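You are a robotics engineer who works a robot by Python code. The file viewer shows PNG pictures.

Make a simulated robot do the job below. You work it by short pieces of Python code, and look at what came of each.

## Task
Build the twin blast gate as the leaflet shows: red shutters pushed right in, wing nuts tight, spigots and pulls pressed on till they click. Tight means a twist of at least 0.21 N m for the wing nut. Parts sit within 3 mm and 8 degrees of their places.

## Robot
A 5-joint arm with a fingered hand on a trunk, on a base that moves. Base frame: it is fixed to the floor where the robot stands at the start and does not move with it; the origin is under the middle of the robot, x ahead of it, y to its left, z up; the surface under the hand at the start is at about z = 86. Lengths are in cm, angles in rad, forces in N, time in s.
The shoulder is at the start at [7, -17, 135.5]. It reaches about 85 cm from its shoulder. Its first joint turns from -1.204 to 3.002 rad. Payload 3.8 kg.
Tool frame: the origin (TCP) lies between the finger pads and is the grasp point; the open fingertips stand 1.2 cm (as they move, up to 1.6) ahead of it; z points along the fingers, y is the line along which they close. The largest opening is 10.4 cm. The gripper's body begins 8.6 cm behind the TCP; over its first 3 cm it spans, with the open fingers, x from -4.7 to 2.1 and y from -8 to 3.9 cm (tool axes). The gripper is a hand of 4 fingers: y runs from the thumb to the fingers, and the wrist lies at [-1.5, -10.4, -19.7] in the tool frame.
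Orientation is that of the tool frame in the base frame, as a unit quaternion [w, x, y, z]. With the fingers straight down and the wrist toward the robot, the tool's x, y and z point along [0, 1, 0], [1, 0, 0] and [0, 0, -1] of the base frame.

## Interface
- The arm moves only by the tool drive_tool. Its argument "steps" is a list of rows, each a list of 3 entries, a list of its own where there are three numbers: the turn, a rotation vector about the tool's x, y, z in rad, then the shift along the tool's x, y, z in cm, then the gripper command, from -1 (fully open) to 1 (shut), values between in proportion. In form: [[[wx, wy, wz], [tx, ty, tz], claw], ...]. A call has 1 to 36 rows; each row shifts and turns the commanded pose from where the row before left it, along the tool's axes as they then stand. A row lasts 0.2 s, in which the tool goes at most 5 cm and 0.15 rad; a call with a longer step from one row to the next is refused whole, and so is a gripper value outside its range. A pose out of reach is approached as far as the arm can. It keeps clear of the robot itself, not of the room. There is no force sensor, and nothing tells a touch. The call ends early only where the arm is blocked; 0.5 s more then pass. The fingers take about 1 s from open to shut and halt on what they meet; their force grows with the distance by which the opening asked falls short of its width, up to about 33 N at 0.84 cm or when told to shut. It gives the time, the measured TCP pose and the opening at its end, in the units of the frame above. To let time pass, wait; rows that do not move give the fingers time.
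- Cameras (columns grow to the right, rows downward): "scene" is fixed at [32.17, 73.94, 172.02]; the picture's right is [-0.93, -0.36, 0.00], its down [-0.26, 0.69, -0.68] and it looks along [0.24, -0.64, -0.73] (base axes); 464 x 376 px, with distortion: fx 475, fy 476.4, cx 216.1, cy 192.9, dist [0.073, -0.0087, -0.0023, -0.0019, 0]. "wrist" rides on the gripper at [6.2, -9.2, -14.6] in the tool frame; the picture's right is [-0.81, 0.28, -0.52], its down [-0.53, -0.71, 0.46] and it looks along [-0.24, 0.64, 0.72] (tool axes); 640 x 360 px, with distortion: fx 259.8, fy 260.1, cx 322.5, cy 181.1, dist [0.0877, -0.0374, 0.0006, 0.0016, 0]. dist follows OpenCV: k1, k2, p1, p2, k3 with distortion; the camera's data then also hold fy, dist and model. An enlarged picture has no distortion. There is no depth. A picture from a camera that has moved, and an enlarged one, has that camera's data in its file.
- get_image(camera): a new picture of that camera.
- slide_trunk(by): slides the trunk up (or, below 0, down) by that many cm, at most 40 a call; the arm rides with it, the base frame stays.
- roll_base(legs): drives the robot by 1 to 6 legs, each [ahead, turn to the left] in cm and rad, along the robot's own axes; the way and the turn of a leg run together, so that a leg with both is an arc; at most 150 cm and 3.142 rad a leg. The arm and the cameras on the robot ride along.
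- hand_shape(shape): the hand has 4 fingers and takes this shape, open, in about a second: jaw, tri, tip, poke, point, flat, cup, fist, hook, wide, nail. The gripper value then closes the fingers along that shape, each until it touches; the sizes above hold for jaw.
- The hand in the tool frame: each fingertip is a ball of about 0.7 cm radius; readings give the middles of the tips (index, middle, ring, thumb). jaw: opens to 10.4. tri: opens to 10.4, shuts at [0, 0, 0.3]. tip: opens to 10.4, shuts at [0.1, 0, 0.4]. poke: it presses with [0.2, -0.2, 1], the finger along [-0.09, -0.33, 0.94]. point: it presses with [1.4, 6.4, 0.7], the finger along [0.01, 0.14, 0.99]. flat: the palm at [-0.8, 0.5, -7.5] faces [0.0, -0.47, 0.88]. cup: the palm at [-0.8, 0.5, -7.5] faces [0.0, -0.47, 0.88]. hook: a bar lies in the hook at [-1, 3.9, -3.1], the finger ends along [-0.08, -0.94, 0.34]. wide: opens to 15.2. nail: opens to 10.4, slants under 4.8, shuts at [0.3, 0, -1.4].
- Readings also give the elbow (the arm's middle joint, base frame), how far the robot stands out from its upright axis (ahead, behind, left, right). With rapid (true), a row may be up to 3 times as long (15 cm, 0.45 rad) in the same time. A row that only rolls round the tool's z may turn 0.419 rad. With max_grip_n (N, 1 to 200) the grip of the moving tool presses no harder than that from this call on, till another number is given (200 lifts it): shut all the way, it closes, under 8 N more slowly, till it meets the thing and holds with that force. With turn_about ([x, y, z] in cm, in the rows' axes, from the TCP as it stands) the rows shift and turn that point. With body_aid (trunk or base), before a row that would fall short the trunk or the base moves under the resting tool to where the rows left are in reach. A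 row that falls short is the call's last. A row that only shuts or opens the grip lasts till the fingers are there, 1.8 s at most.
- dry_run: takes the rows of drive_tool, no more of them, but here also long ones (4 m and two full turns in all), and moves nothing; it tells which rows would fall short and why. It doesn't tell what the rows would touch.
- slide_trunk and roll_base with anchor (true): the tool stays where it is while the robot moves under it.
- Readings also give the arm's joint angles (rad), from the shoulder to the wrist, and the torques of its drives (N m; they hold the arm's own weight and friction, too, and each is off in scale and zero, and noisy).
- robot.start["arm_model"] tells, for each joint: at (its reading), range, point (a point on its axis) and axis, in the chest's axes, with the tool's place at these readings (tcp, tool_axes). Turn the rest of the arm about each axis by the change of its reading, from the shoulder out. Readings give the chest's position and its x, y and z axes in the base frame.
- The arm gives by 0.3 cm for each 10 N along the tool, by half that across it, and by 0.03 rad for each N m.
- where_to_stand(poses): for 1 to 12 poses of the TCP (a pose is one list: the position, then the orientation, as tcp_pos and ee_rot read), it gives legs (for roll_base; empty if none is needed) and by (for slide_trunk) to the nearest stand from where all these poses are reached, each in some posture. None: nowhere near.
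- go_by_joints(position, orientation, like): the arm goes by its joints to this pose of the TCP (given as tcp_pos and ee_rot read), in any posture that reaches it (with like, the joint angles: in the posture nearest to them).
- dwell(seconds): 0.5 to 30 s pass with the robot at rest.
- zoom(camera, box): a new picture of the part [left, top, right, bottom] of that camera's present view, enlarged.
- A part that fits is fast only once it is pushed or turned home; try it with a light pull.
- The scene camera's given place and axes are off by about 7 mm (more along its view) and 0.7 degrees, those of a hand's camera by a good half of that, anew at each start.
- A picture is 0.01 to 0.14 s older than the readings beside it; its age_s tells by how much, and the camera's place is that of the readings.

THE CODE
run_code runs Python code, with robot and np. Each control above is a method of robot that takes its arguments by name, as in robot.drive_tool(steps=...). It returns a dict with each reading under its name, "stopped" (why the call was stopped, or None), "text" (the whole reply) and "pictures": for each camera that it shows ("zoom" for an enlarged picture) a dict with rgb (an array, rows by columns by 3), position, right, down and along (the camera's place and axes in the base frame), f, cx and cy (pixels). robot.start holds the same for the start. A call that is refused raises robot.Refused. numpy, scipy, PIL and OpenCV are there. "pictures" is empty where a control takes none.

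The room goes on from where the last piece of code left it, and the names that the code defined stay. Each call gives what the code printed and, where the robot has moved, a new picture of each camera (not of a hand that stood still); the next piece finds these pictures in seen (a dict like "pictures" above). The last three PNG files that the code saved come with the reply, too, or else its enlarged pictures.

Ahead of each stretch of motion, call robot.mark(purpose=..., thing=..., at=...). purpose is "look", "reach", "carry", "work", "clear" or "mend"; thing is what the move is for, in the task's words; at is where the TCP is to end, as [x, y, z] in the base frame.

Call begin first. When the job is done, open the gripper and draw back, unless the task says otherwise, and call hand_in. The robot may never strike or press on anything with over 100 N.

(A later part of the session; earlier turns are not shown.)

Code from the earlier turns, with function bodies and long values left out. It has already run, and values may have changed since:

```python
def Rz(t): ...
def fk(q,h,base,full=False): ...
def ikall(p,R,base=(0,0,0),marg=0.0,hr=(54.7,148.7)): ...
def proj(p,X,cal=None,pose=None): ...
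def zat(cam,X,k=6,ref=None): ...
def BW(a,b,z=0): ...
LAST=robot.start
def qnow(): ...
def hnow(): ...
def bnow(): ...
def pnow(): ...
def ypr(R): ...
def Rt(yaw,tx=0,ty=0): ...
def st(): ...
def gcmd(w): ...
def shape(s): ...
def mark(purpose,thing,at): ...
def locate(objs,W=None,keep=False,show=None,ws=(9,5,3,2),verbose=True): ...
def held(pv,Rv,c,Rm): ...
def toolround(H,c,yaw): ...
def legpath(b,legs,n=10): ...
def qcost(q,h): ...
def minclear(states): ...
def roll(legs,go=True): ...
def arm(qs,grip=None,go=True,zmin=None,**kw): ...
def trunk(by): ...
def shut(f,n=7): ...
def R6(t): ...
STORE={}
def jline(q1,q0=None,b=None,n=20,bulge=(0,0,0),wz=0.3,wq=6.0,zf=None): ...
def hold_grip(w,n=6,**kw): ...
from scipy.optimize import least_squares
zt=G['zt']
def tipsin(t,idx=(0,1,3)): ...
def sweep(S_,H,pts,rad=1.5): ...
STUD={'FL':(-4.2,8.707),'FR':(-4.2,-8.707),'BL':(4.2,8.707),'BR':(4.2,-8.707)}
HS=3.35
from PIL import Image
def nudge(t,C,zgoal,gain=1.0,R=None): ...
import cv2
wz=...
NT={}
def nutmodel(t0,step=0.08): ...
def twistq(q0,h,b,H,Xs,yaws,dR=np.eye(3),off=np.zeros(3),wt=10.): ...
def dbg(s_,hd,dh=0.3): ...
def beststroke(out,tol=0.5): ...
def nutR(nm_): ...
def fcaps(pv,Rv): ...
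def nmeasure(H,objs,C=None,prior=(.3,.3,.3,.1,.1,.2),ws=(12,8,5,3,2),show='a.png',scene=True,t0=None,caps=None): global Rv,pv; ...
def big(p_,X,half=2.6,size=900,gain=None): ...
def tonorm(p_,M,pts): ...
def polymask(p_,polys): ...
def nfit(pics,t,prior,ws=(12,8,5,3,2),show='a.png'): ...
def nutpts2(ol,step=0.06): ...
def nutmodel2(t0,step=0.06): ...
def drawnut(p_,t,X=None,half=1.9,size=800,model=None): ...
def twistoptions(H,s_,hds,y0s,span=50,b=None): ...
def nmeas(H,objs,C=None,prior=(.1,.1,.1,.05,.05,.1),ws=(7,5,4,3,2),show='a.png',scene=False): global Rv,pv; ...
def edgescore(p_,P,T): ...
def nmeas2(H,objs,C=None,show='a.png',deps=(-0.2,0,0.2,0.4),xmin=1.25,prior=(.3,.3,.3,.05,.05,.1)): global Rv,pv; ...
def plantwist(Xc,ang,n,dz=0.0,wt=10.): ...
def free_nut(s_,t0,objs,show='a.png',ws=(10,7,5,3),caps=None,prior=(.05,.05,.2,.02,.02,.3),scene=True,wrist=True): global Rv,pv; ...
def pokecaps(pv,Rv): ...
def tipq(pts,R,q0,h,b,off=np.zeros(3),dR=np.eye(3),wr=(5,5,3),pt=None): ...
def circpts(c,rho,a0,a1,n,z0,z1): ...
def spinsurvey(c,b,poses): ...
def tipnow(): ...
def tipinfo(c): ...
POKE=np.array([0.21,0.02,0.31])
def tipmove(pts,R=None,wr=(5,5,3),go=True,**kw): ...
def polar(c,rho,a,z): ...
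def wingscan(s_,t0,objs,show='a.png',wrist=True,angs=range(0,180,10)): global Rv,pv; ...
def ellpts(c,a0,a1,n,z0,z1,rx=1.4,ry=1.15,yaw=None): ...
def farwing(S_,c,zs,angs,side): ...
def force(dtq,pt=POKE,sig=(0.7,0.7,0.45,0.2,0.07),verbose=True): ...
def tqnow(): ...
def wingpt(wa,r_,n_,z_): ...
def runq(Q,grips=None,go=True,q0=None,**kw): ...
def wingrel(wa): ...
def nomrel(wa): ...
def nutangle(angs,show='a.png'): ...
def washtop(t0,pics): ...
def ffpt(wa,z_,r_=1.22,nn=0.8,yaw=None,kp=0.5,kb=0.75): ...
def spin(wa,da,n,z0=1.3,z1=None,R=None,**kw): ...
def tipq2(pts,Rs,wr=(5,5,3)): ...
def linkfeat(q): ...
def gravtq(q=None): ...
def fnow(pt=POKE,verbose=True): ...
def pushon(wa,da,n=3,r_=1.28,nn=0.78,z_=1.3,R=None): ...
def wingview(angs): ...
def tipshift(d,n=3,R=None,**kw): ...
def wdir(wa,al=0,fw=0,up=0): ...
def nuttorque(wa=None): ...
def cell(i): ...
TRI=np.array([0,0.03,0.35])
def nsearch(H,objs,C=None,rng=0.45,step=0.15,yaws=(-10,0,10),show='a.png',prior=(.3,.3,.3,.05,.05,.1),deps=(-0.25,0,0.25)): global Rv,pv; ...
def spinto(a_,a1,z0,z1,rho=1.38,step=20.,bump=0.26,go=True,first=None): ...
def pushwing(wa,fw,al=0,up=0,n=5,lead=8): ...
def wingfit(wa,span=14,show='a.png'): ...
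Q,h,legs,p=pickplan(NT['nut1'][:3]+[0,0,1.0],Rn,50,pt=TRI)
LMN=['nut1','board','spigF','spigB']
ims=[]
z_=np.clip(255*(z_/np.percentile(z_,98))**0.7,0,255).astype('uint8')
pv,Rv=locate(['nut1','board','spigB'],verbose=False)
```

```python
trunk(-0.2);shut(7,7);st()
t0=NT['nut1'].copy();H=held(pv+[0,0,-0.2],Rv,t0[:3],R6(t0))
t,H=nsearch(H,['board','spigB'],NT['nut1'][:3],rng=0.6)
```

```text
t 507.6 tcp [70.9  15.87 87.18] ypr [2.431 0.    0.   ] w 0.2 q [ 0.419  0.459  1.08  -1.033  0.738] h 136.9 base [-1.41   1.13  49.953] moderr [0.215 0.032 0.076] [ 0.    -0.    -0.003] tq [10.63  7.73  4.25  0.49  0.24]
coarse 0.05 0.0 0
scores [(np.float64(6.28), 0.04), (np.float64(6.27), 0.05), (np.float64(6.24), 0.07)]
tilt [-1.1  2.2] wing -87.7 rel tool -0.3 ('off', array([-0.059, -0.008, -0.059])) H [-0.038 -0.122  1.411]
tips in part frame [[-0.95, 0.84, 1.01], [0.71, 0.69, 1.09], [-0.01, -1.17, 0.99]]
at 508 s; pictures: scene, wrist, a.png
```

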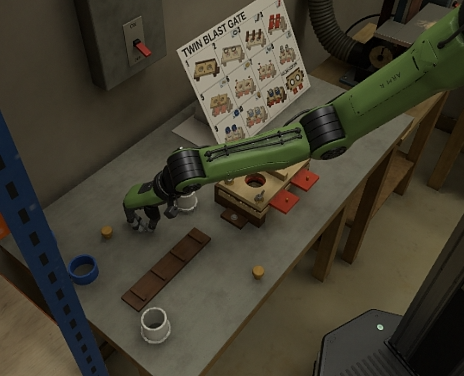

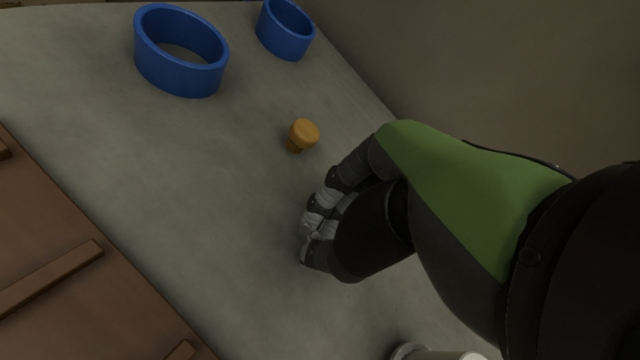

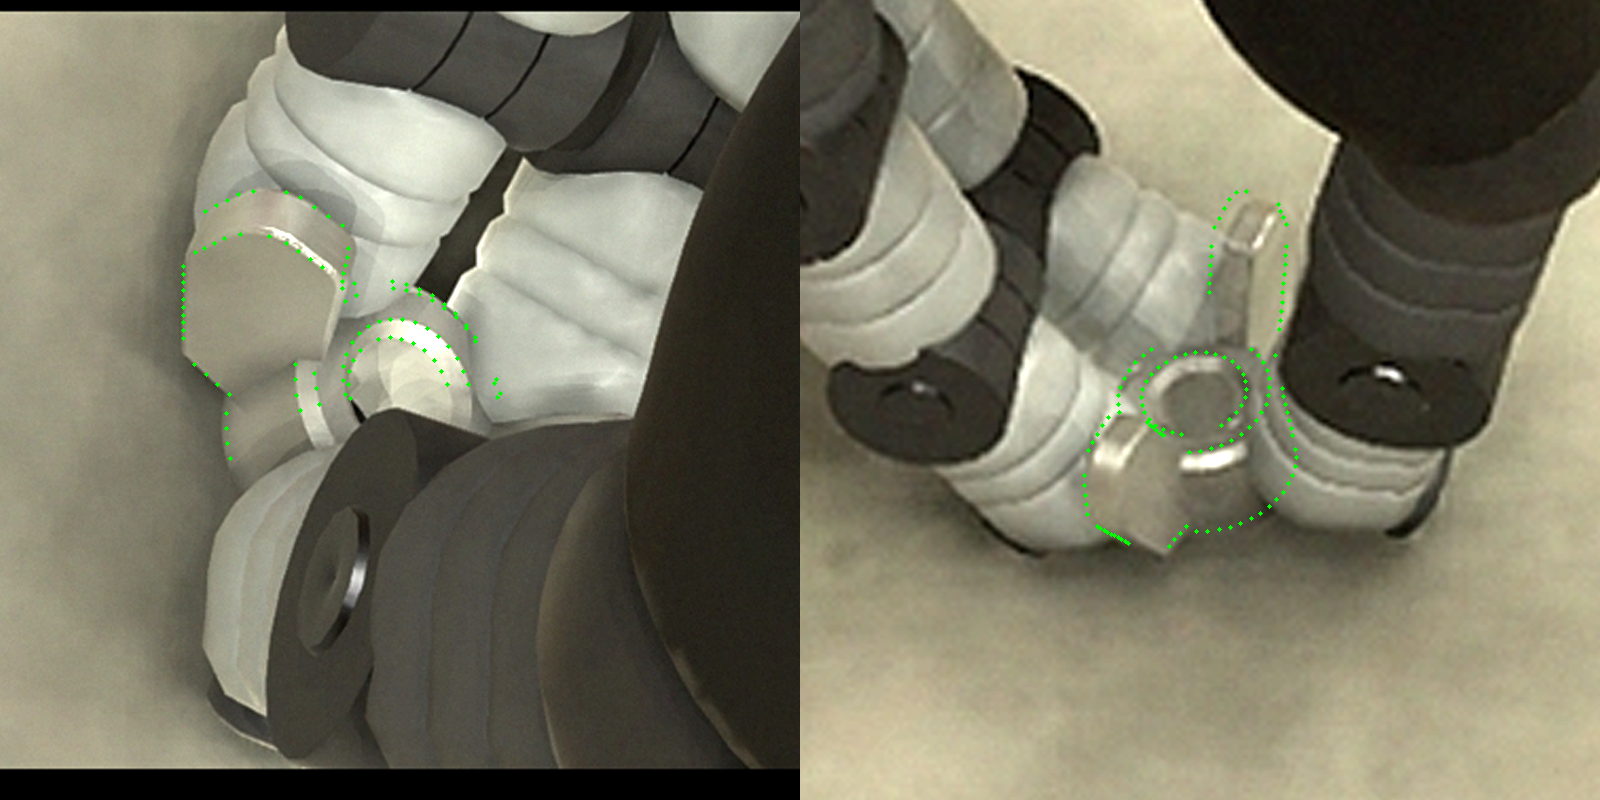

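```python
C=BW(*STUD['BR'],HS)
for hd_ in (24,27,30):
    b_=np.r_[bnow()[:2],np.radians(hd_)];print(hd_)
    spinsurvey(np.r_[C[:2],C[2]+0.5],b_,[(26,0,0),(40,0,0),(68,0,0)])
    c=BW(*STUD['BR'],HS+1.8);p,R_=toolround(H,c,68)
    q,h=min(ikall(p,R_,b_,marg=0.05,hr=(100,148.5)),key=lambda x:qcost(*x));legs=[(0,b_[2]-bnow()[2])];Q=jline(q)
    for zl in (4,7):
        hh=hnow()+zl;S_=[(x,hh,bnow()) for x in Q]+[(q,hh,bb) for bb in legpath(bnow(),legs,14)]
        print('  q',q.round(2),'h %.1f'%h,zl,minclear(S_),sweep(S_,H,[(0,0,-0.2)],4),minclear([(q,h,b_)]))
```

```text
24
26 0 0 h 133.5 [-0.92  1.89  2.09 -0.49  1.87] range [0.1  0.33 0.15 0.22 0.32] dev [0.  2.  4.1 4.6] step 0.12
40 0 0 h 133.8 [-0.9   1.85  2.   -0.26  1.63] range [0.12 0.37 0.2  0.37 0.33] dev [0.  4.8 6.  9.2] step 0.18
68 0 0 h 132.8 [-0.9   1.93  1.83  0.21  1.31] range [0.04 0.19 0.18 0.39 0.24] dev [0.  7.2 3.  5.5] step 0.14
  q [-0.88  1.88  1.83  0.23  1.28] h 134.9 4 (np.float64(15.08761037965557), 'leaflet') {'table': 3.3, 'wall': 26.1, 'leaflet': 16.2, 'asm': 6.6} (np.float64(12.084885181286669), 'leaflet')
  q [-0.88  1.88  1.83  0.23  1.28] h 134.9 7 (np.float64(16.59615718119674), 'leaflet') {'table': 6.3, 'wall': 26.1, 'leaflet': 17.6, 'asm': 9.6} (np.float64(12.084885181286669), 'leaflet')
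27
26 0 0 h 135.5 [-0.93  1.77  2.05 -0.49  1.78] range [0.11 0.33 0.15 0.26 0.32] dev [0.  2.9 4.3 5.6] step 0.15
40 0 0 h 136.0 [-0.91  1.74  1.96 -0.26  1.56] range [0.18 0.37 0.19 0.39 0.33] dev [ 0.   8.6 10.4  9.5] step 0.23
68 0 0 h 135.1 [-0.94  1.84  1.79  0.2   1.25] range [0.06 0.2  0.19 0.4  0.25] dev [0.  8.2 3.  5.4] step 0.15
  q [-0.91  1.79  1.79  0.23  1.22] h 137.4 4 (np.float64(13.859304519887365), 'leaflet') {'table': 3.1, 'wall': 26.0, 'leaflet': 15.0, 'spigB': 1.8, 'asm': 4.2} (np.float64(12.085009070392857), 'leaflet')
  q [-0.91  1.79  1.79  0.23  1.22] h 137.4 7 (np.float64(15.36785132142854), 'leaflet') {'table': 6.1, 'wall': 26.0, 'leaflet': 16.4, 'spigB': 4.8, 'asm': 7.2} (np.float64(12.085009070392857), 'leaflet')
30
26 0 0 h 137.6 [-0.93  1.64  2.02 -0.49  1.69] range [0.15 0.26 0.17 0.34 0.28] dev [0.  6.  5.5 6.1] step 0.16
40 0 0 h 138.2 [-0.93  1.63  1.92 -0.25  1.49] range [0.16 0.29 0.19 0.38 0.28] dev [0.  6.3 7.5 9.2] step 0.21
68 0 0 h 137.3 [-0.96  1.75  1.75  0.2   1.21] range [0.14 0.21 0.21 0.41 0.11] dev [ 0.   3.6  8.  10. ] step 0.15
  q [-0.94  1.7   1.75  0.23  1.17] h 139.6 4 (np.float64(12.761696624019692), 'leaflet') {'table': 2.9, 'wall': 26.0, 'leaflet': 13.9, 'spigB': -1.2, 'asm': 2.0} (np.float64(12.085064630317076), 'leaflet')
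  q [-0.94  1.7   1.75  0.23  1.17] h 139.6 7 (np.float64(14.270243425560865), 'leaflet') {'table': 5.9, 'wall': 26.0, 'leaflet': 15.4, 'spigB': 1.8, 'asm': 5.0} (np.float64(12.085064630317076), 'leaflet')
at 508 s; pictures: none, as the robot has not moved
```

```python
b_=np.r_[bnow()[:2],np.radians(23)]
p,R_=toolround(H,BW(*STUD['BR'],HS+1.8),65)
q,h=min(ikall(p,R_,b_,marg=0.05,hr=(100,148.5)),key=lambda x:qcost(*x));legs=[(0,b_[2]-bnow()[2])];Q=jline(q)
hh=hnow()+5;S_=[(x,hh,bnow()) for x in Q]+[(q,hh,bb) for bb in legpath(bnow(),legs,14)]
print(q.round(2),h,minclear(S_),sweep(S_,H,[(0,0,-0.2)],4))
mark('carry','wing nut',p-[0,0,2.3])
trunk(5);arm(Q);roll(legs);trunk(h-hnow());st()
LM=['asm5','tailR','tailL','sFR','board']
t,H=nmeas2(H,LM+['sBR'],C,deps=(-0.25,0,0.25))
```

```text
[-0.86  1.9   1.86  0.18  1.33] 134.2838092296353 (np.float64(15.719318128696544), 'leaflet') {'table': 4.4, 'wall': 26.1, 'leaflet': 17.0, 'asm': 8.3}
t 516.2 tcp [ 50.76 -15.43  97.58] ypr [64.558 -2.709  0.494] w 0.21 q [-0.86   1.89   1.857  0.183  1.326] h 134.42 base [-1.23   1.08  22.849] moderr [-0.026  0.087 -0.069] [ 0.001  0.004 -0.001] tq [ 7.81  7.99 -0.18  0.17  0.2 ]
scores [(np.float64(6.42), -0.28), (np.float64(7.12), 0.09), (np.float64(6.96), 0.14)]
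tilt [-0.2 -0.7] wing -25.7 rel tool -0.3 ('off', array([ 0.227, -0.072,  1.916])) H [-0.148 -0.072  1.45 ]
tips in part frame [[-1.04, 0.77, 1.07], [0.82, 0.64, 1.11], [-0.1, -1.23, 1.02]]
at 516 s; pictures: scene, wrist, a.png
```

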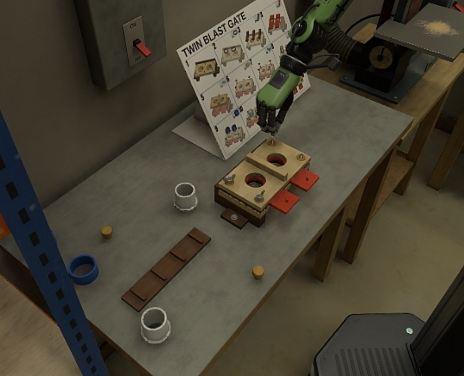

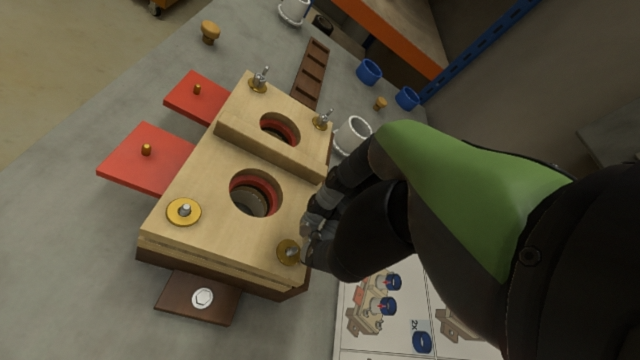

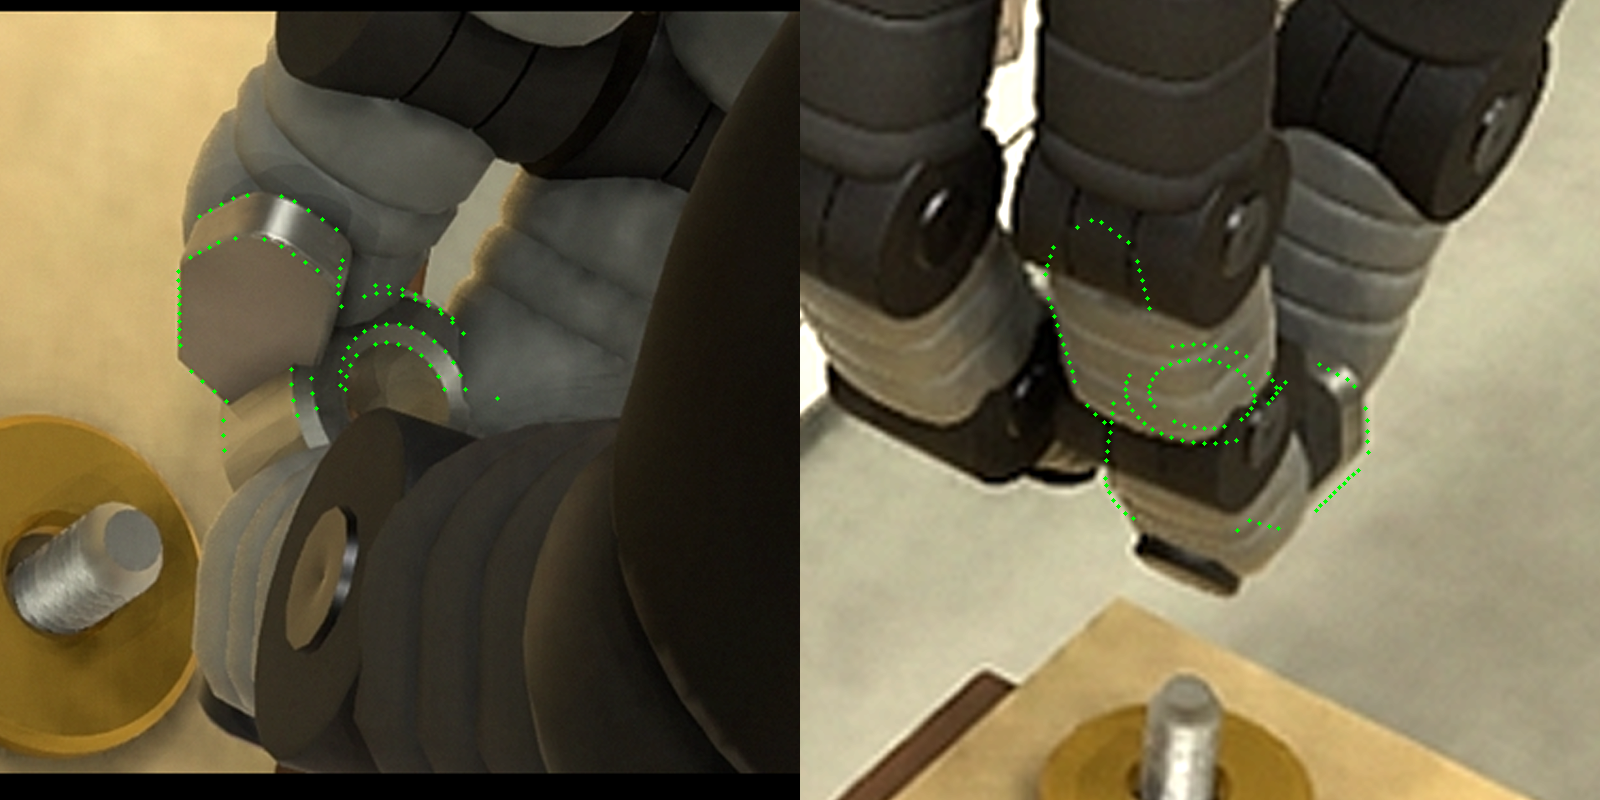

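```python
t,H=nmeas2(H,LM+['sBR'],C,deps=(-0.3,-0.2,-0.1,0,0.1),show='b.png')
def studview(C):
    ims=[]
    for p_ in (wz(locate.W,C,6),zat('scene',C,6)):
        im,M_=big(p_,C,1.5,700);a_=np.linspace(0,2*np.pi,30)
        for r_,z_ in((0.18,0),(0.29,-0.12),(0.29,-0.95)):
            for u_,v_ in proj(p_,C+np.c_[r_*np.cos(a_),r_*np.sin(a_),z_+0*a_])@M_[:,:2].T+M_[:,2]: cv2.circle(im,(int(u_),int(v_)),2,(0,255,0),-1)
        ims.append(im)
    Image.fromarray(np.hstack(ims)).save('a.png')
studview(C)
```

```text
scores [(np.float64(6.49), -0.37), (np.float64(7.25), 0.01), (np.float64(7.26), 0.01), (np.float64(7.31), 0.03), (np.float64(7.08), 0.05)]
tilt [-0.4 -0.9] wing -25.7 rel tool -0.4 ('off', array([ 0.239, -0.062,  1.9  ])) H [-0.16 -0.06  1.47]
tips in part frame [[-1.05, 0.76, 1.1], [0.81, 0.63, 1.13], [-0.11, -1.25, 1.04]]
at 516 s; pictures: b.png, a.png
```

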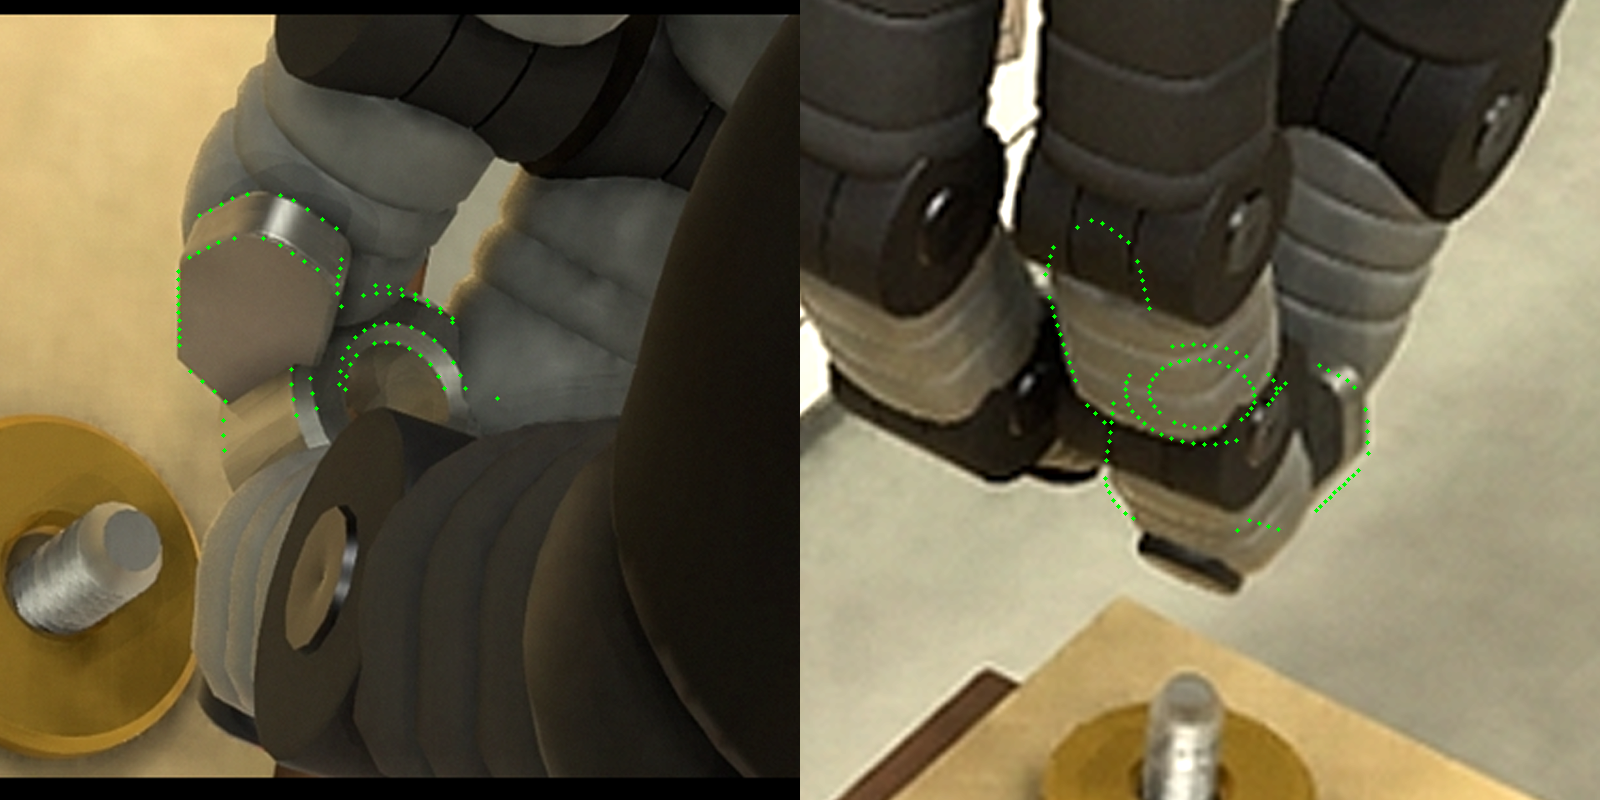

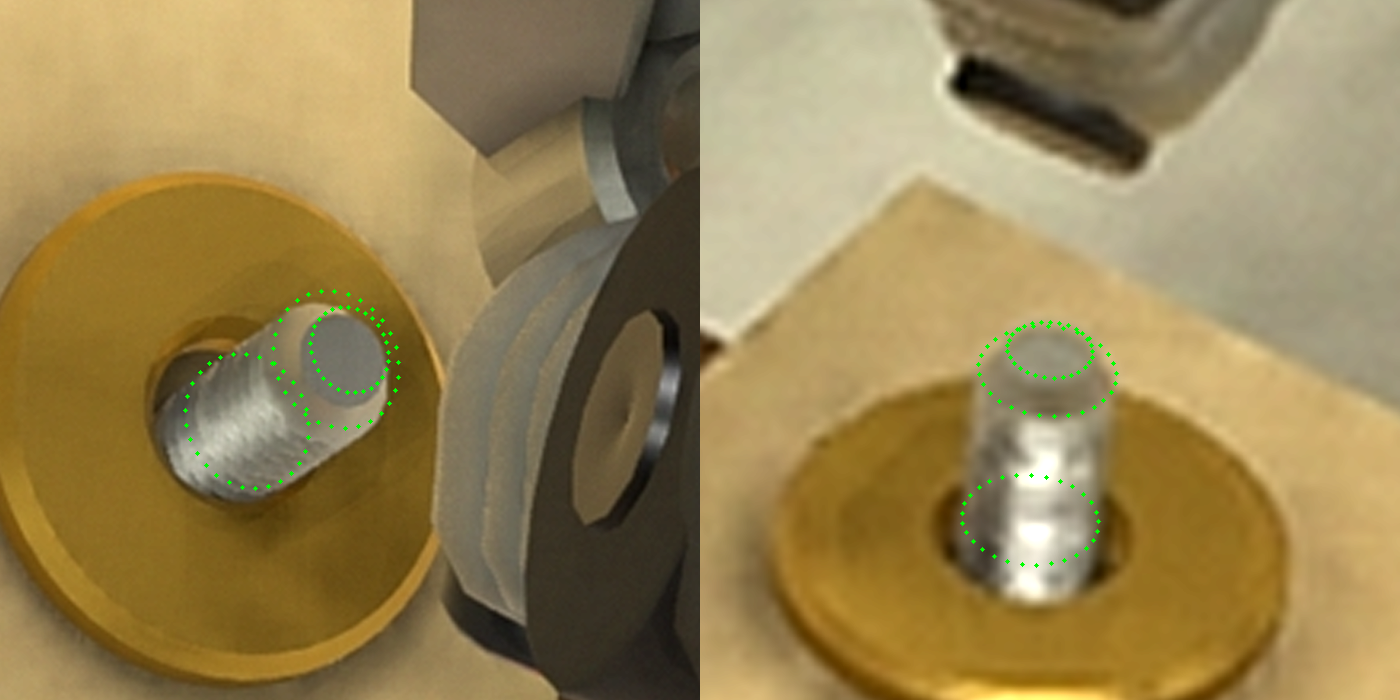

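```python
Cw=C+np.array([-0.01,-0.05,0])
nudge(t,Cw,0.22,0.95)
t,H=nmeas2(H,LM,Cw,deps=(-0.15,0,0.15))
```

```text
t 517.9 tcp [ 50.47 -15.45  95.93] ypr [64.559 -2.846  0.407] w 0.21 q [-0.862  1.885  1.864  0.176  1.321] h 132.77 base [-1.3    1.21  22.849] moderr [ 0.007 -0.13   0.076] [ 0.001  0.001 -0.001] tq [ 7.94  8.05 -0.03  0.16  0.19]
scores [(np.float64(7.53), -0.08), (np.float64(7.52), -0.08), (np.float64(7.31), 0.17)]
tilt [-1.   0.2] wing -25.4 rel tool -0.0 ('off', array([-0.025, -0.094,  0.301])) H [-0.119 -0.106  1.41 ]
tips in part frame [[-1.02, 0.8, 1.03], [0.84, 0.66, 1.09], [-0.09, -1.21, 0.96]]
at 518 s; pictures: scene, wrist, a.png
```

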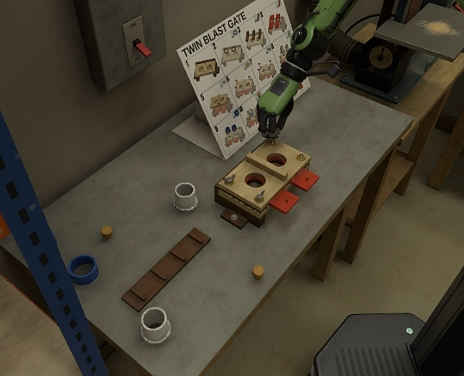

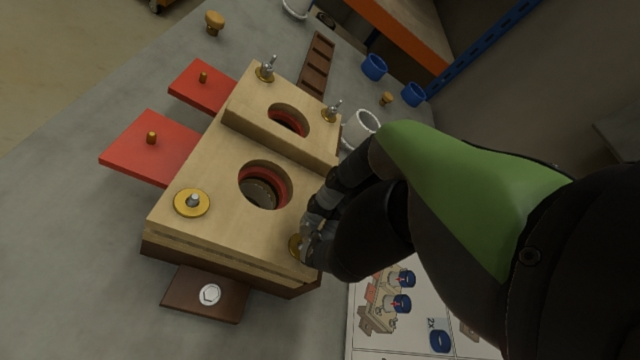

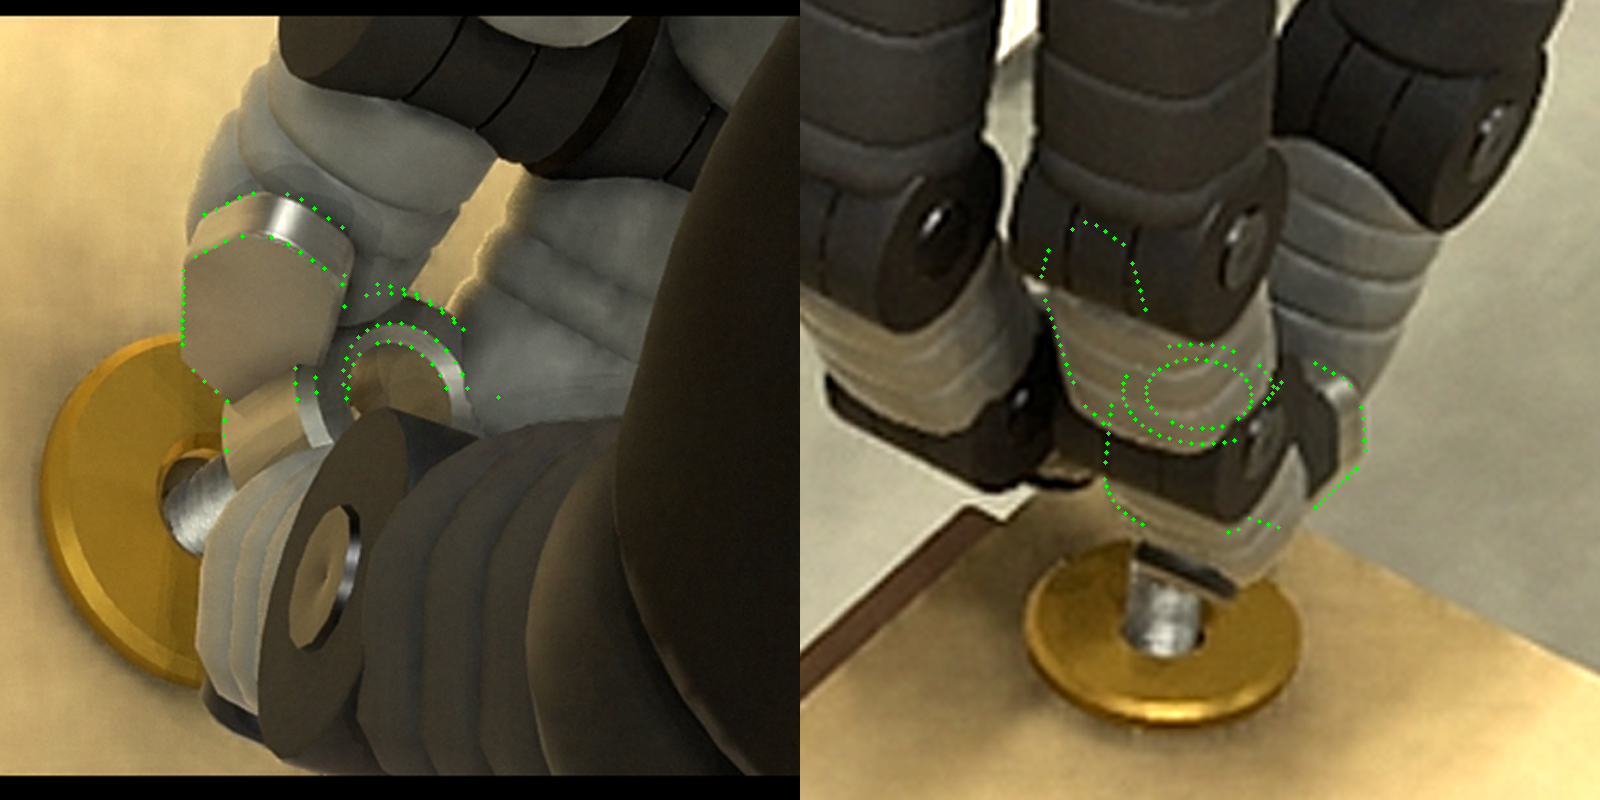

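```python
Cw=C+np.array([0.01,-0.03,0])
nudge(t,Cw,-0.12,0.9)
t,H=nmeas2(H,LM,Cw,deps=(-0.15,0,0.15));fnow(np.array([0,0,0.4]))
```

```text
t 519.2 tcp [ 50.57 -15.29  95.51] ypr [64.558 -2.709  0.494] w 0.21 q [-0.86   1.89   1.866  0.175  1.326] h 132.29 base [-1.35   1.14  22.849] moderr [ 0.099 -0.031  0.002] [-0.     0.003 -0.002] tq [ 8.15  8.63 -0.42  0.3   0.27]
scores [(np.float64(7.92), -0.02), (np.float64(7.9), -0.02), (np.float64(7.56), 0.23)]
tilt [-0.9  0.6] wing -25.4 rel tool 0.0 ('off', array([-0.018, -0.01 , -0.142])) H [-0.105 -0.116  1.395]
tips in part frame [[-1.02, 0.81, 1.01], [0.84, 0.67, 1.08], [-0.09, -1.2, 0.95]]
F [-2.  -3.3  3.8] |F| 5.5 dir -122 resid [-0.11  0.29 -0.02 -0.    0.01]
at 519 s; pictures: scene, wrist, a.png
```

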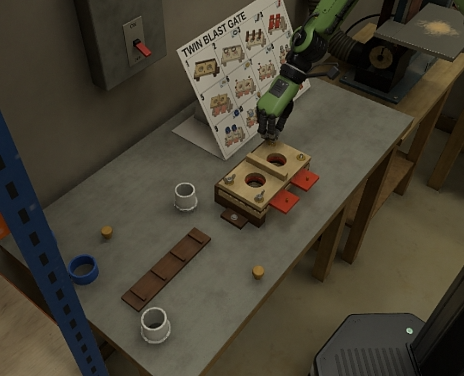

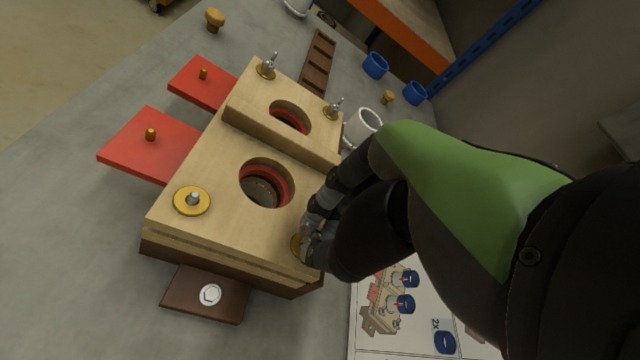

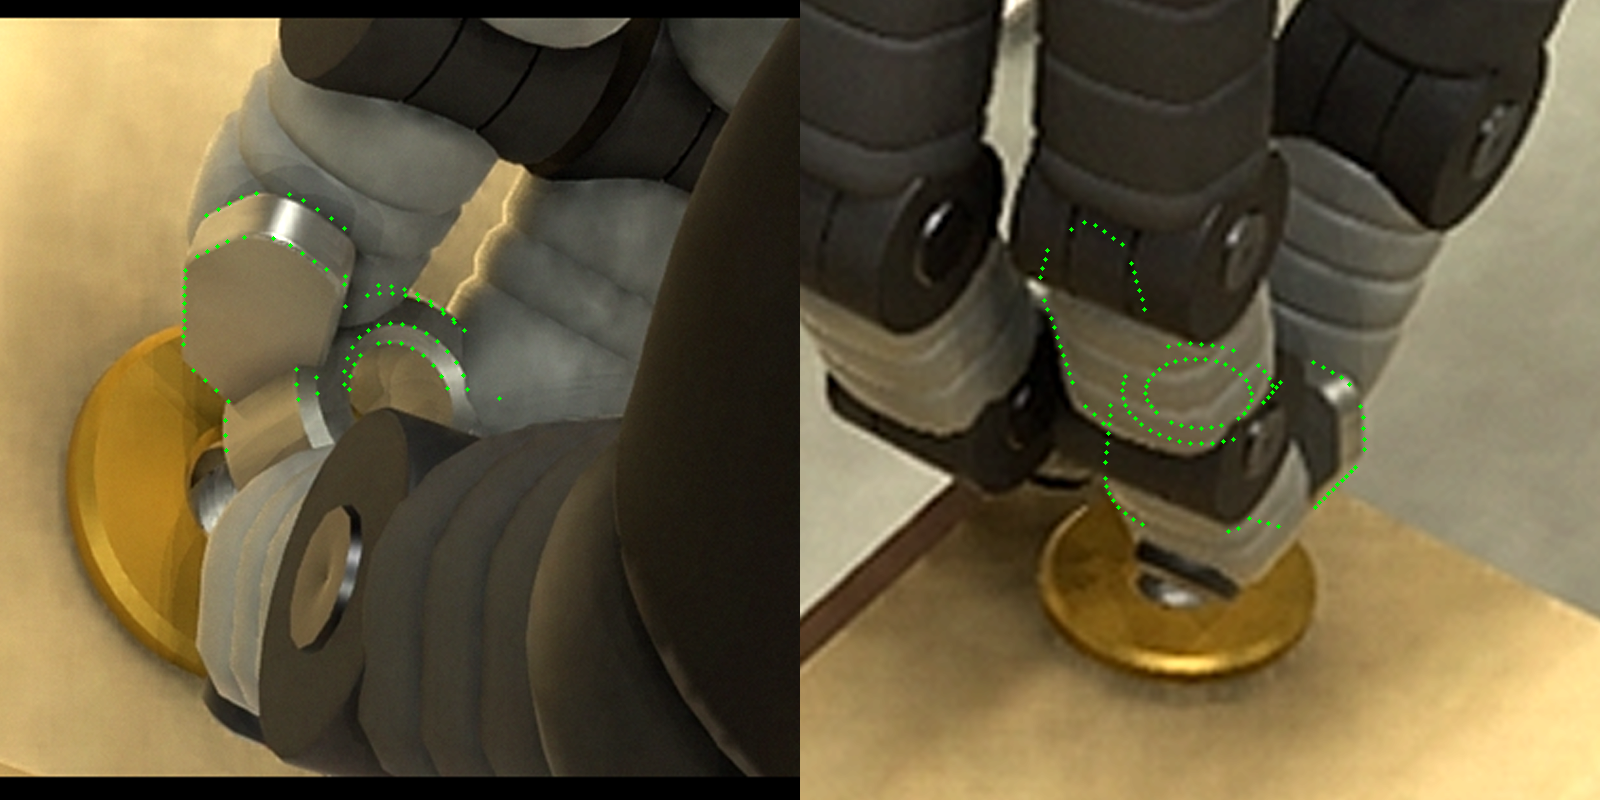

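```python
z0=pv[2];trunk(-0.46);st()
t,H=nmeas2(H,LM,Cw,deps=(-0.2,0,0.15));print('hand went',pv[2]-z0)
Xc=np.r_[t[:2],t[2]+1.0]
q0,h,b=qnow(),hnow(),bnow();p0,R0=fk(q0,h,b);Hh=held(pv,Rv,Xc,np.eye(3));s=np.linspace(0,1,10)[1:]
Q,inf=twistq(q0,h,b,Hh,[Xc+[0,0,-0.17*min(1,3*x)] for x in s],-42*s,dR=Rv@R0.T,off=pv-p0,wt=10.)
print(inf.round(2).T,np.abs(np.diff(np.vstack([q0,Q]),axis=0)).max(1).round(2))
```

```text
t 519.8 tcp [ 50.46 -15.3   94.95] ypr [64.558 -2.709  0.494] w 0.21 q [-0.86   1.89   1.866  0.175  1.326] h 131.87 base [-1.16   1.03  22.849] moderr [-0.201  0.069 -0.138] [-0.     0.003 -0.002] tq [8.19 8.86 0.02 0.22 0.27]
scores [(np.float64(7.13), -0.0), (np.float64(7.13), -0.0), (np.float64(7.43), 0.23)]
tilt [-2.6 -2.4] wing -25.4 rel tool -0.0 ('off', array([ 0.143,  0.093, -0.788])) H [-0.239 -0.01   1.559]
tips in part frame [[-1.08, 0.67, 1.24], [0.78, 0.52, 1.21], [-0.16, -1.34, 1.08]]
hand went -0.4866690088346104
[[  0.     0.01   0.01   0.01   0.02   0.02   0.03   0.03   0.03]
 [  0.94   1.85   2.73   3.79   4.82   5.85   6.86   7.88   8.89]
 [ -2.68  -5.22  -7.65  -9.51 -11.27 -12.96 -14.59 -16.18 -17.72]] [0.03 0.03 0.03 0.03 0.03 0.03 0.03 0.03 0.03]
at 520 s; pictures: scene, wrist, a.png
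```

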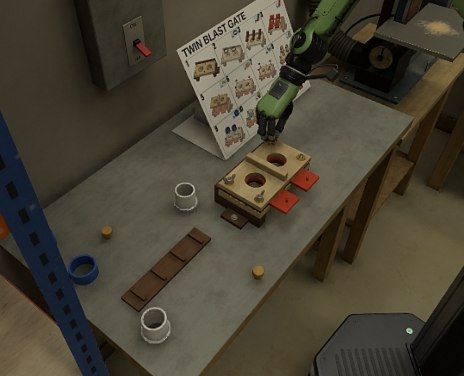

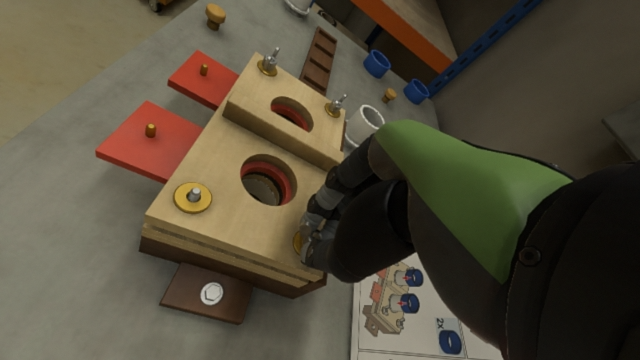

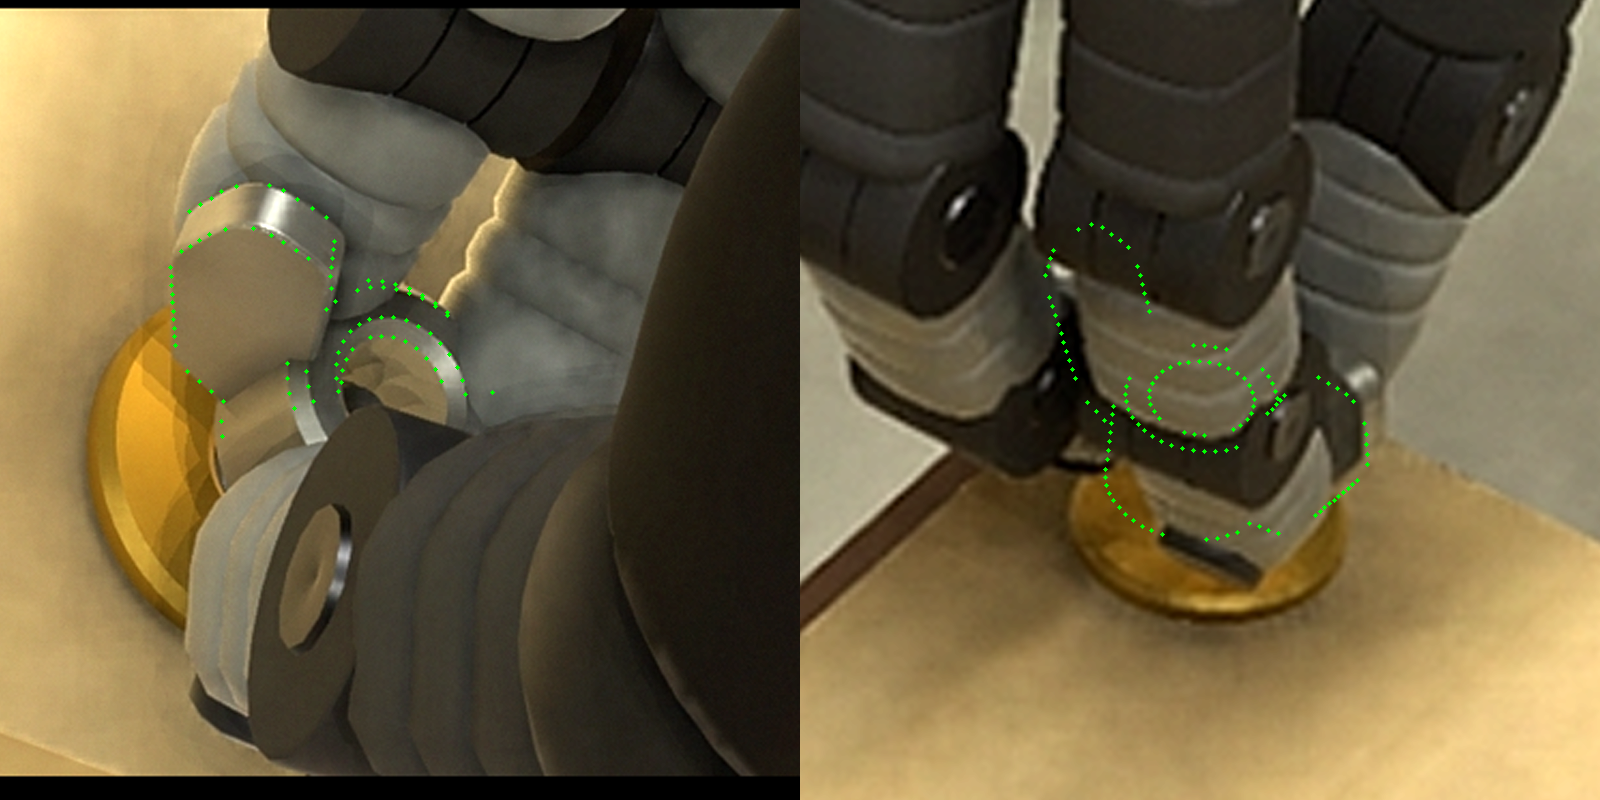

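```python
H=(np.array([-0.105,-0.116,1.38]),H[1]);t,H=nmeas2(H,LM,Cw,deps=(0,),show=None)
Xc=np.r_[Cw[:2],t[2]+1.0]
def plantwist2(Xc,ang,n=9,dz=-0.17,wt=10.,wy=0.5):
    q0,h,b=qnow(),hnow(),bnow();p0,R0=fk(q0,h,b);Hh=held(pv,Rv,Xc,np.eye(3));dR=Rv@R0.T;off=pv-p0;s=np.linspace(0,1,n+1)[1:]
    R1=Rz(np.radians(ang))@Rv;qe=min(ikall(Xc-R1@Hh[0],R1,b,marg=0.05,hr=(100,150)),key=lambda x:np.linalg.norm(x[0]-q0));print('end',qe[0].round(2),'h',round(qe[1]-h,2))
    def state(q):
        p,R=fk(q,h,b);R=dR@R;return p+off+R@Hh[0],R@Hh[1]
    Xs=[Xc+[0,0,dz*min(1,3*x)] for x in s]
    def res(x):
        Q=x.reshape(n,5);r=[]
        for i,q in enumerate(Q):
            c,M=state(q);r+=[10*(c-Xs[i]),wt*M[:2,2]]
        r.append([wt*3*(np.arctan2(M[1,0],M[0,0])-np.radians(ang))]);r.append(3.0*np.diff(np.vstack([q0,Q]),axis=0).ravel())
        return np.concatenate(r)
    x0=np.array([q0+(qe[0]-q0)*x for x in s]).ravel();Q=least_squares(res,x0).x.reshape(n,5)
    inf=np.array([[np.linalg.norm(state(q)[0]-X),np.degrees(np.arccos(min(1,state(q)[1][2,2]))),np.degrees(np.arctan2(state(q)[1][1,0],state(q)[1][0,0]))] for q,X in zip(Q,Xs)])
    print(inf.round(2).T,np.abs(np.diff(np.vstack([q0,Q]),axis=0)).max(1).round(2));return Q,inf
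Q,inf=plantwist2(Xc,-42,10,dz=-0.1)
```

```text
scores [(np.float64(8.16), -0.03)]
tilt [-2.8  0.1] wing -25.0 rel tool 0.4 ('off', array([ 0.005, -0.034, -0.584])) H [-0.117 -0.143  1.35 ]
tips in part frame [[-1.01, 0.82, 1.01], [0.85, 0.66, 1.05], [-0.09, -1.2, 0.87]]
end [-0.88  1.88  2.15 -0.58  1.88] h -0.03
[[  0.     0.     0.     0.     0.02   0.02   0.     0.     0.     0.  ]
 [  0.     0.01   0.06   0.43   2.32   3.24   1.34   0.55   0.08   0.7 ]
 [ -0.41  -0.84  -1.34  -2.23  -6.13 -31.08 -35.97 -38.12 -39.76 -41.93]] [0.01 0.01 0.01 0.01 0.05 0.58 0.12 0.06 0.05 0.05]
at 520 s; pictures: 2506_zoom.png, 2507_zoom.png, 2509_zoom.png
```

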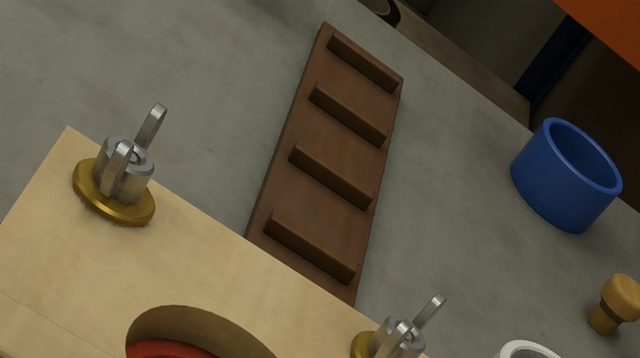

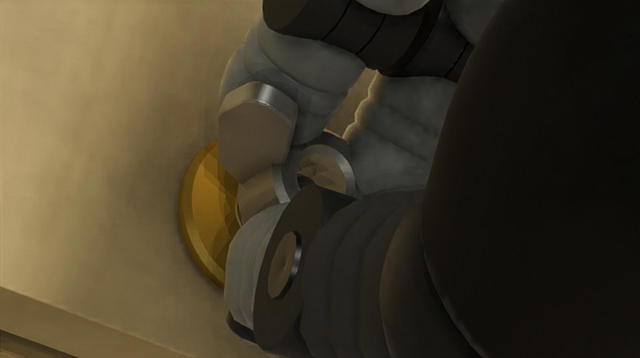

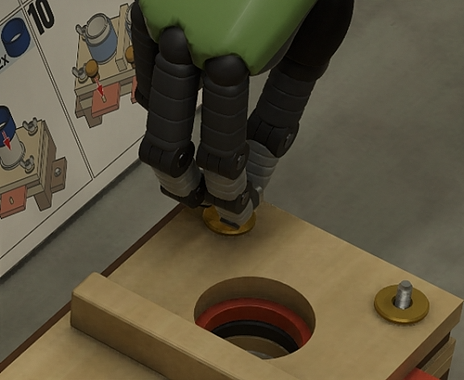

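```python
q0,h,b=qnow(),hnow(),bnow();p0,R0=fk(q0,h,b);Hh=held(pv,Rv,Xc,np.eye(3));dR=Rv@R0.T;off=pv-p0
def state_(q):
    p,R=fk(q,h,b);R=dR@R;return p+off+R@Hh[0],R@Hh[1]
for dz in (-0.1,):
    q=q0.copy();out=[]
    for q3 in np.linspace(q0[3],-0.58,12)[1:]:
        def res(x):
            c,M=state_(np.r_[x[:3],q3,x[3]]);return np.r_[10*(c-Xc-[0,0,dz]),10*M[:2,2]]
        x=least_squares(res,q[[0,1,2,4]]).x;q=np.r_[x[:3],q3,x[3]];c,M=state_(q);out.append(q)
        print(q.round(2),(c-Xc).round(2),'tilt',np.degrees(M[:2,2]).round(1),'yaw %.1f'%np.degrees(np.arctan2(M[1,0],M[0,0])))
Qtw=np.array(out)
```

```text
[-0.84  1.83  1.89  0.11  1.41] [ 0.03  0.04 -0.15] tilt [ 1.1 -2.8] yaw -8.0
[-0.83  1.8   1.92  0.04  1.47] [ 0.11  0.13 -0.26] tilt [ 1.5 -3.8] yaw -13.3
[-0.83  1.79  1.95 -0.03  1.44] [ 0.17  0.2  -0.35] tilt [-0.6 -2.3] yaw -13.7
[-0.82  1.79  1.98 -0.1   1.37] [ 0.2   0.23 -0.4 ] tilt [-3.8  0.3] yaw -11.8
[-0.82  1.79  2.02 -0.17  1.29] [ 0.19  0.22 -0.38] tilt [-7.  3.] yaw -9.6
[-0.82  1.78  2.05 -0.24  1.25] [ 0.15  0.18 -0.32] tilt [-9.   4.9] yaw -9.4
[-0.82  1.77  2.08 -0.31  1.29] [ 0.09  0.11 -0.24] tilt [-8.7  5.2] yaw -13.2
[-0.81  1.76  2.1  -0.37  1.42] [ 0.05  0.06 -0.17] tilt [-6.4  3.6] yaw -21.2
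[-0.82  1.76  2.12 -0.44  1.59] [ 0.01  0.02 -0.12] tilt [-3.4  0.7] yaw -30.9
[-0.85  1.83  2.13 -0.51  1.78] [ 0.   0.  -0.1] tilt [-0.6 -0.1] yaw -37.9
[-0.89  1.9   2.15 -0.58  1.92] [-0.  -0.  -0.1] tilt [0.6 0.1] yaw -42.7
at 520 s; pictures: none, as the robot has not moved
```

```python
mark('clear','wing nut',pnow()+[0,0,3.0])
hold_grip(2.6,4);trunk(3.0)
mark('reach','wing nut',np.r_[C[:2],t[2]+1.6])
shape('poke');st()
tn=free_nut('BR',np.r_[C[:2],t[2],0,0,t[5]],LM)
```

```text
t 524.5 tcp [ 50.57 -15.25  97.95] ypr [64.559 -2.846  0.407] w 0.0 q [-0.86   1.89   1.866  0.175  1.328] h 134.72 base [-1.2    1.07  22.849] moderr [-0.046  0.074  0.01 ] [ 0.001 -0.    -0.   ] tq [ 8.58  8.6  -0.34  0.15  0.25]
fit [ 50.573 -15.464  93.633  -0.001  -0.007  -0.471] n 597 med 0.29 inl 0.84
nut off [ 0.021 -0.031 -0.566] tilt [-0.1 -0.4] wing -27.0
at 524 s; pictures: scene, wrist, a.png
```

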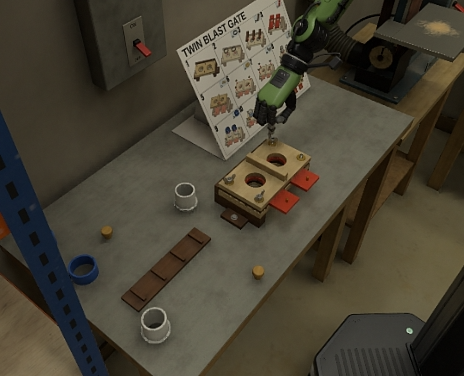

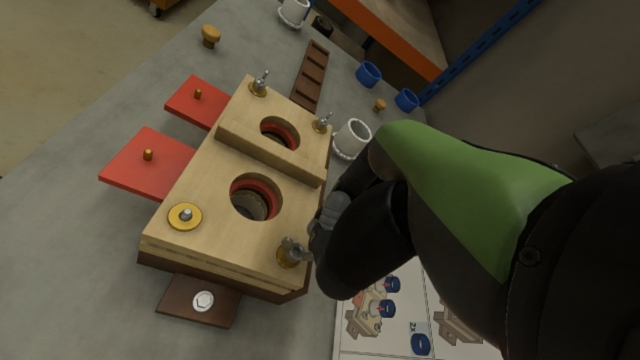

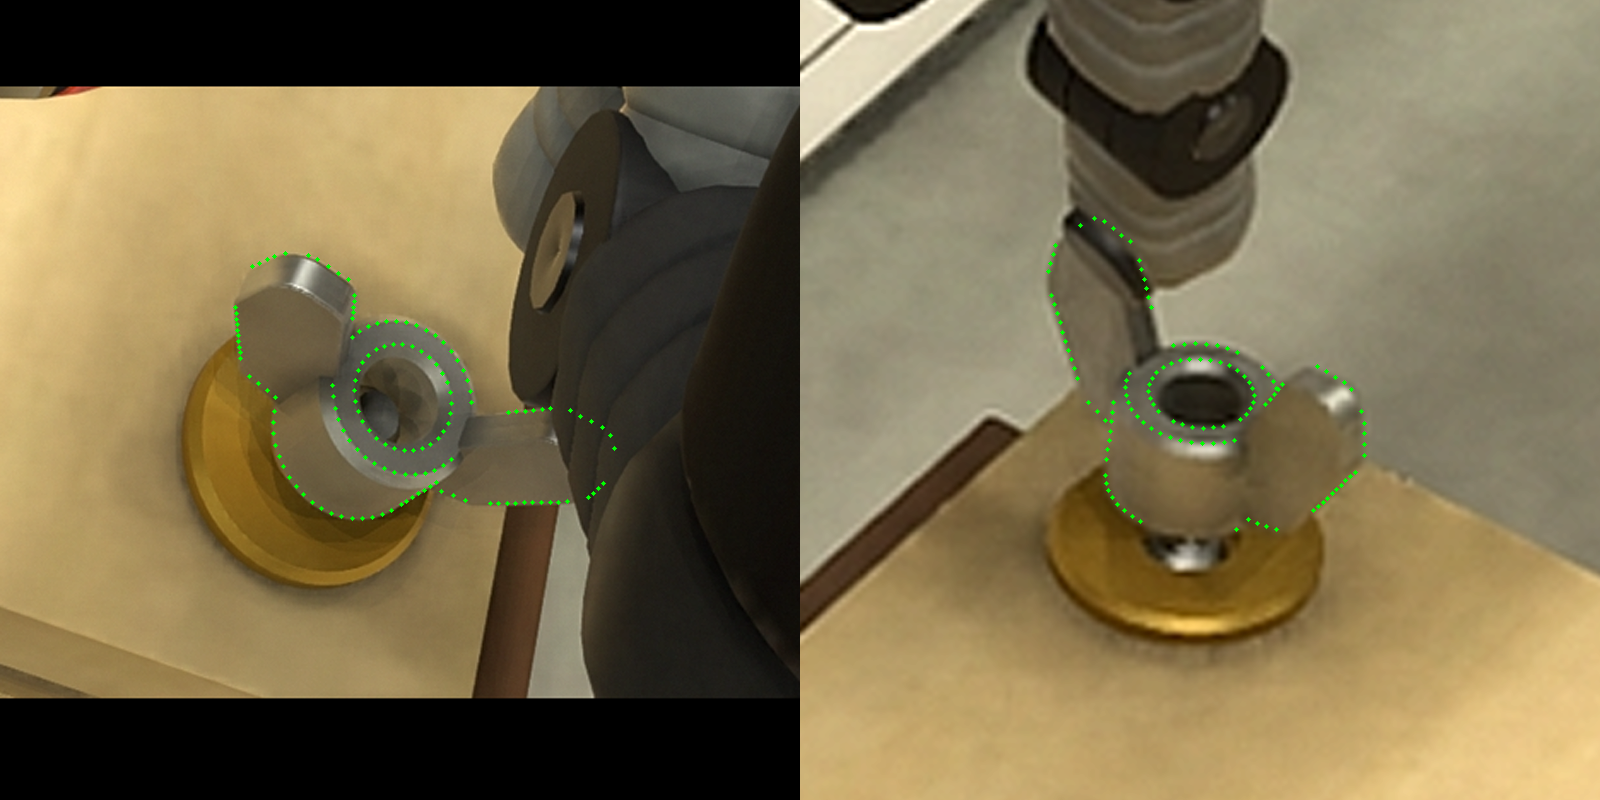

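```python
CN=np.r_[tn[:2],0];zs_=tn[2]
a0=np.degrees(tn[5])-90;X=polar(CN,1.6,a0,tn[2]+1.35);R_=Rt(23)
off=pv-fk(qnow(),hnow(),bnow())[0]
q,h=min(ikall(X-R_@POKE-off,R_,bnow(),marg=0.05,hr=(100,148.3)),key=lambda x:np.linalg.norm(x[0]-qnow()));print(q.round(2),h,hnow())
Q=jline(q,n=8,wz=0.5)
zz_=[]
for q_ in Q:
    p_,R1=fk(q_,hnow(),bnow());d_=p_+off+R1@POKE-np.r_[CN[:2],zs_];zz_.append(d_[2]);print(d_.round(2),ypr(R1).round(1))
if min(zz_)>2.75:
    arm(Q,max_grip_n=200);st();pv,Rv=locate(['asm5','tailR','sFR','spigB'],verbose=False);a_=tipinfo(tn[:3])
```

```text
[-0.92  1.88  2.1  -0.53  1.87] 134.07470645866414 134.72
[-0.29  0.08  3.52] [59.3 -1.8  0.9]
[-0.32 -0.09  3.07] [54.  -1.   1.1]
[-0.36 -0.27  2.69] [48.7 -0.3  1. ]
[-0.41 -0.47  2.39] [43.4  0.2  0.8]
[-0.48 -0.69  2.18] [38.1  0.4  0.5]
[-0.55 -0.93  2.05] [33.   0.5  0.2]
[-0.64 -1.17  2.  ] [27.9  0.3  0. ]
[-0.73 -1.43  2.  ] [23.  0. -0.]
at 524 s; pictures: none, as the robot has not moved
```

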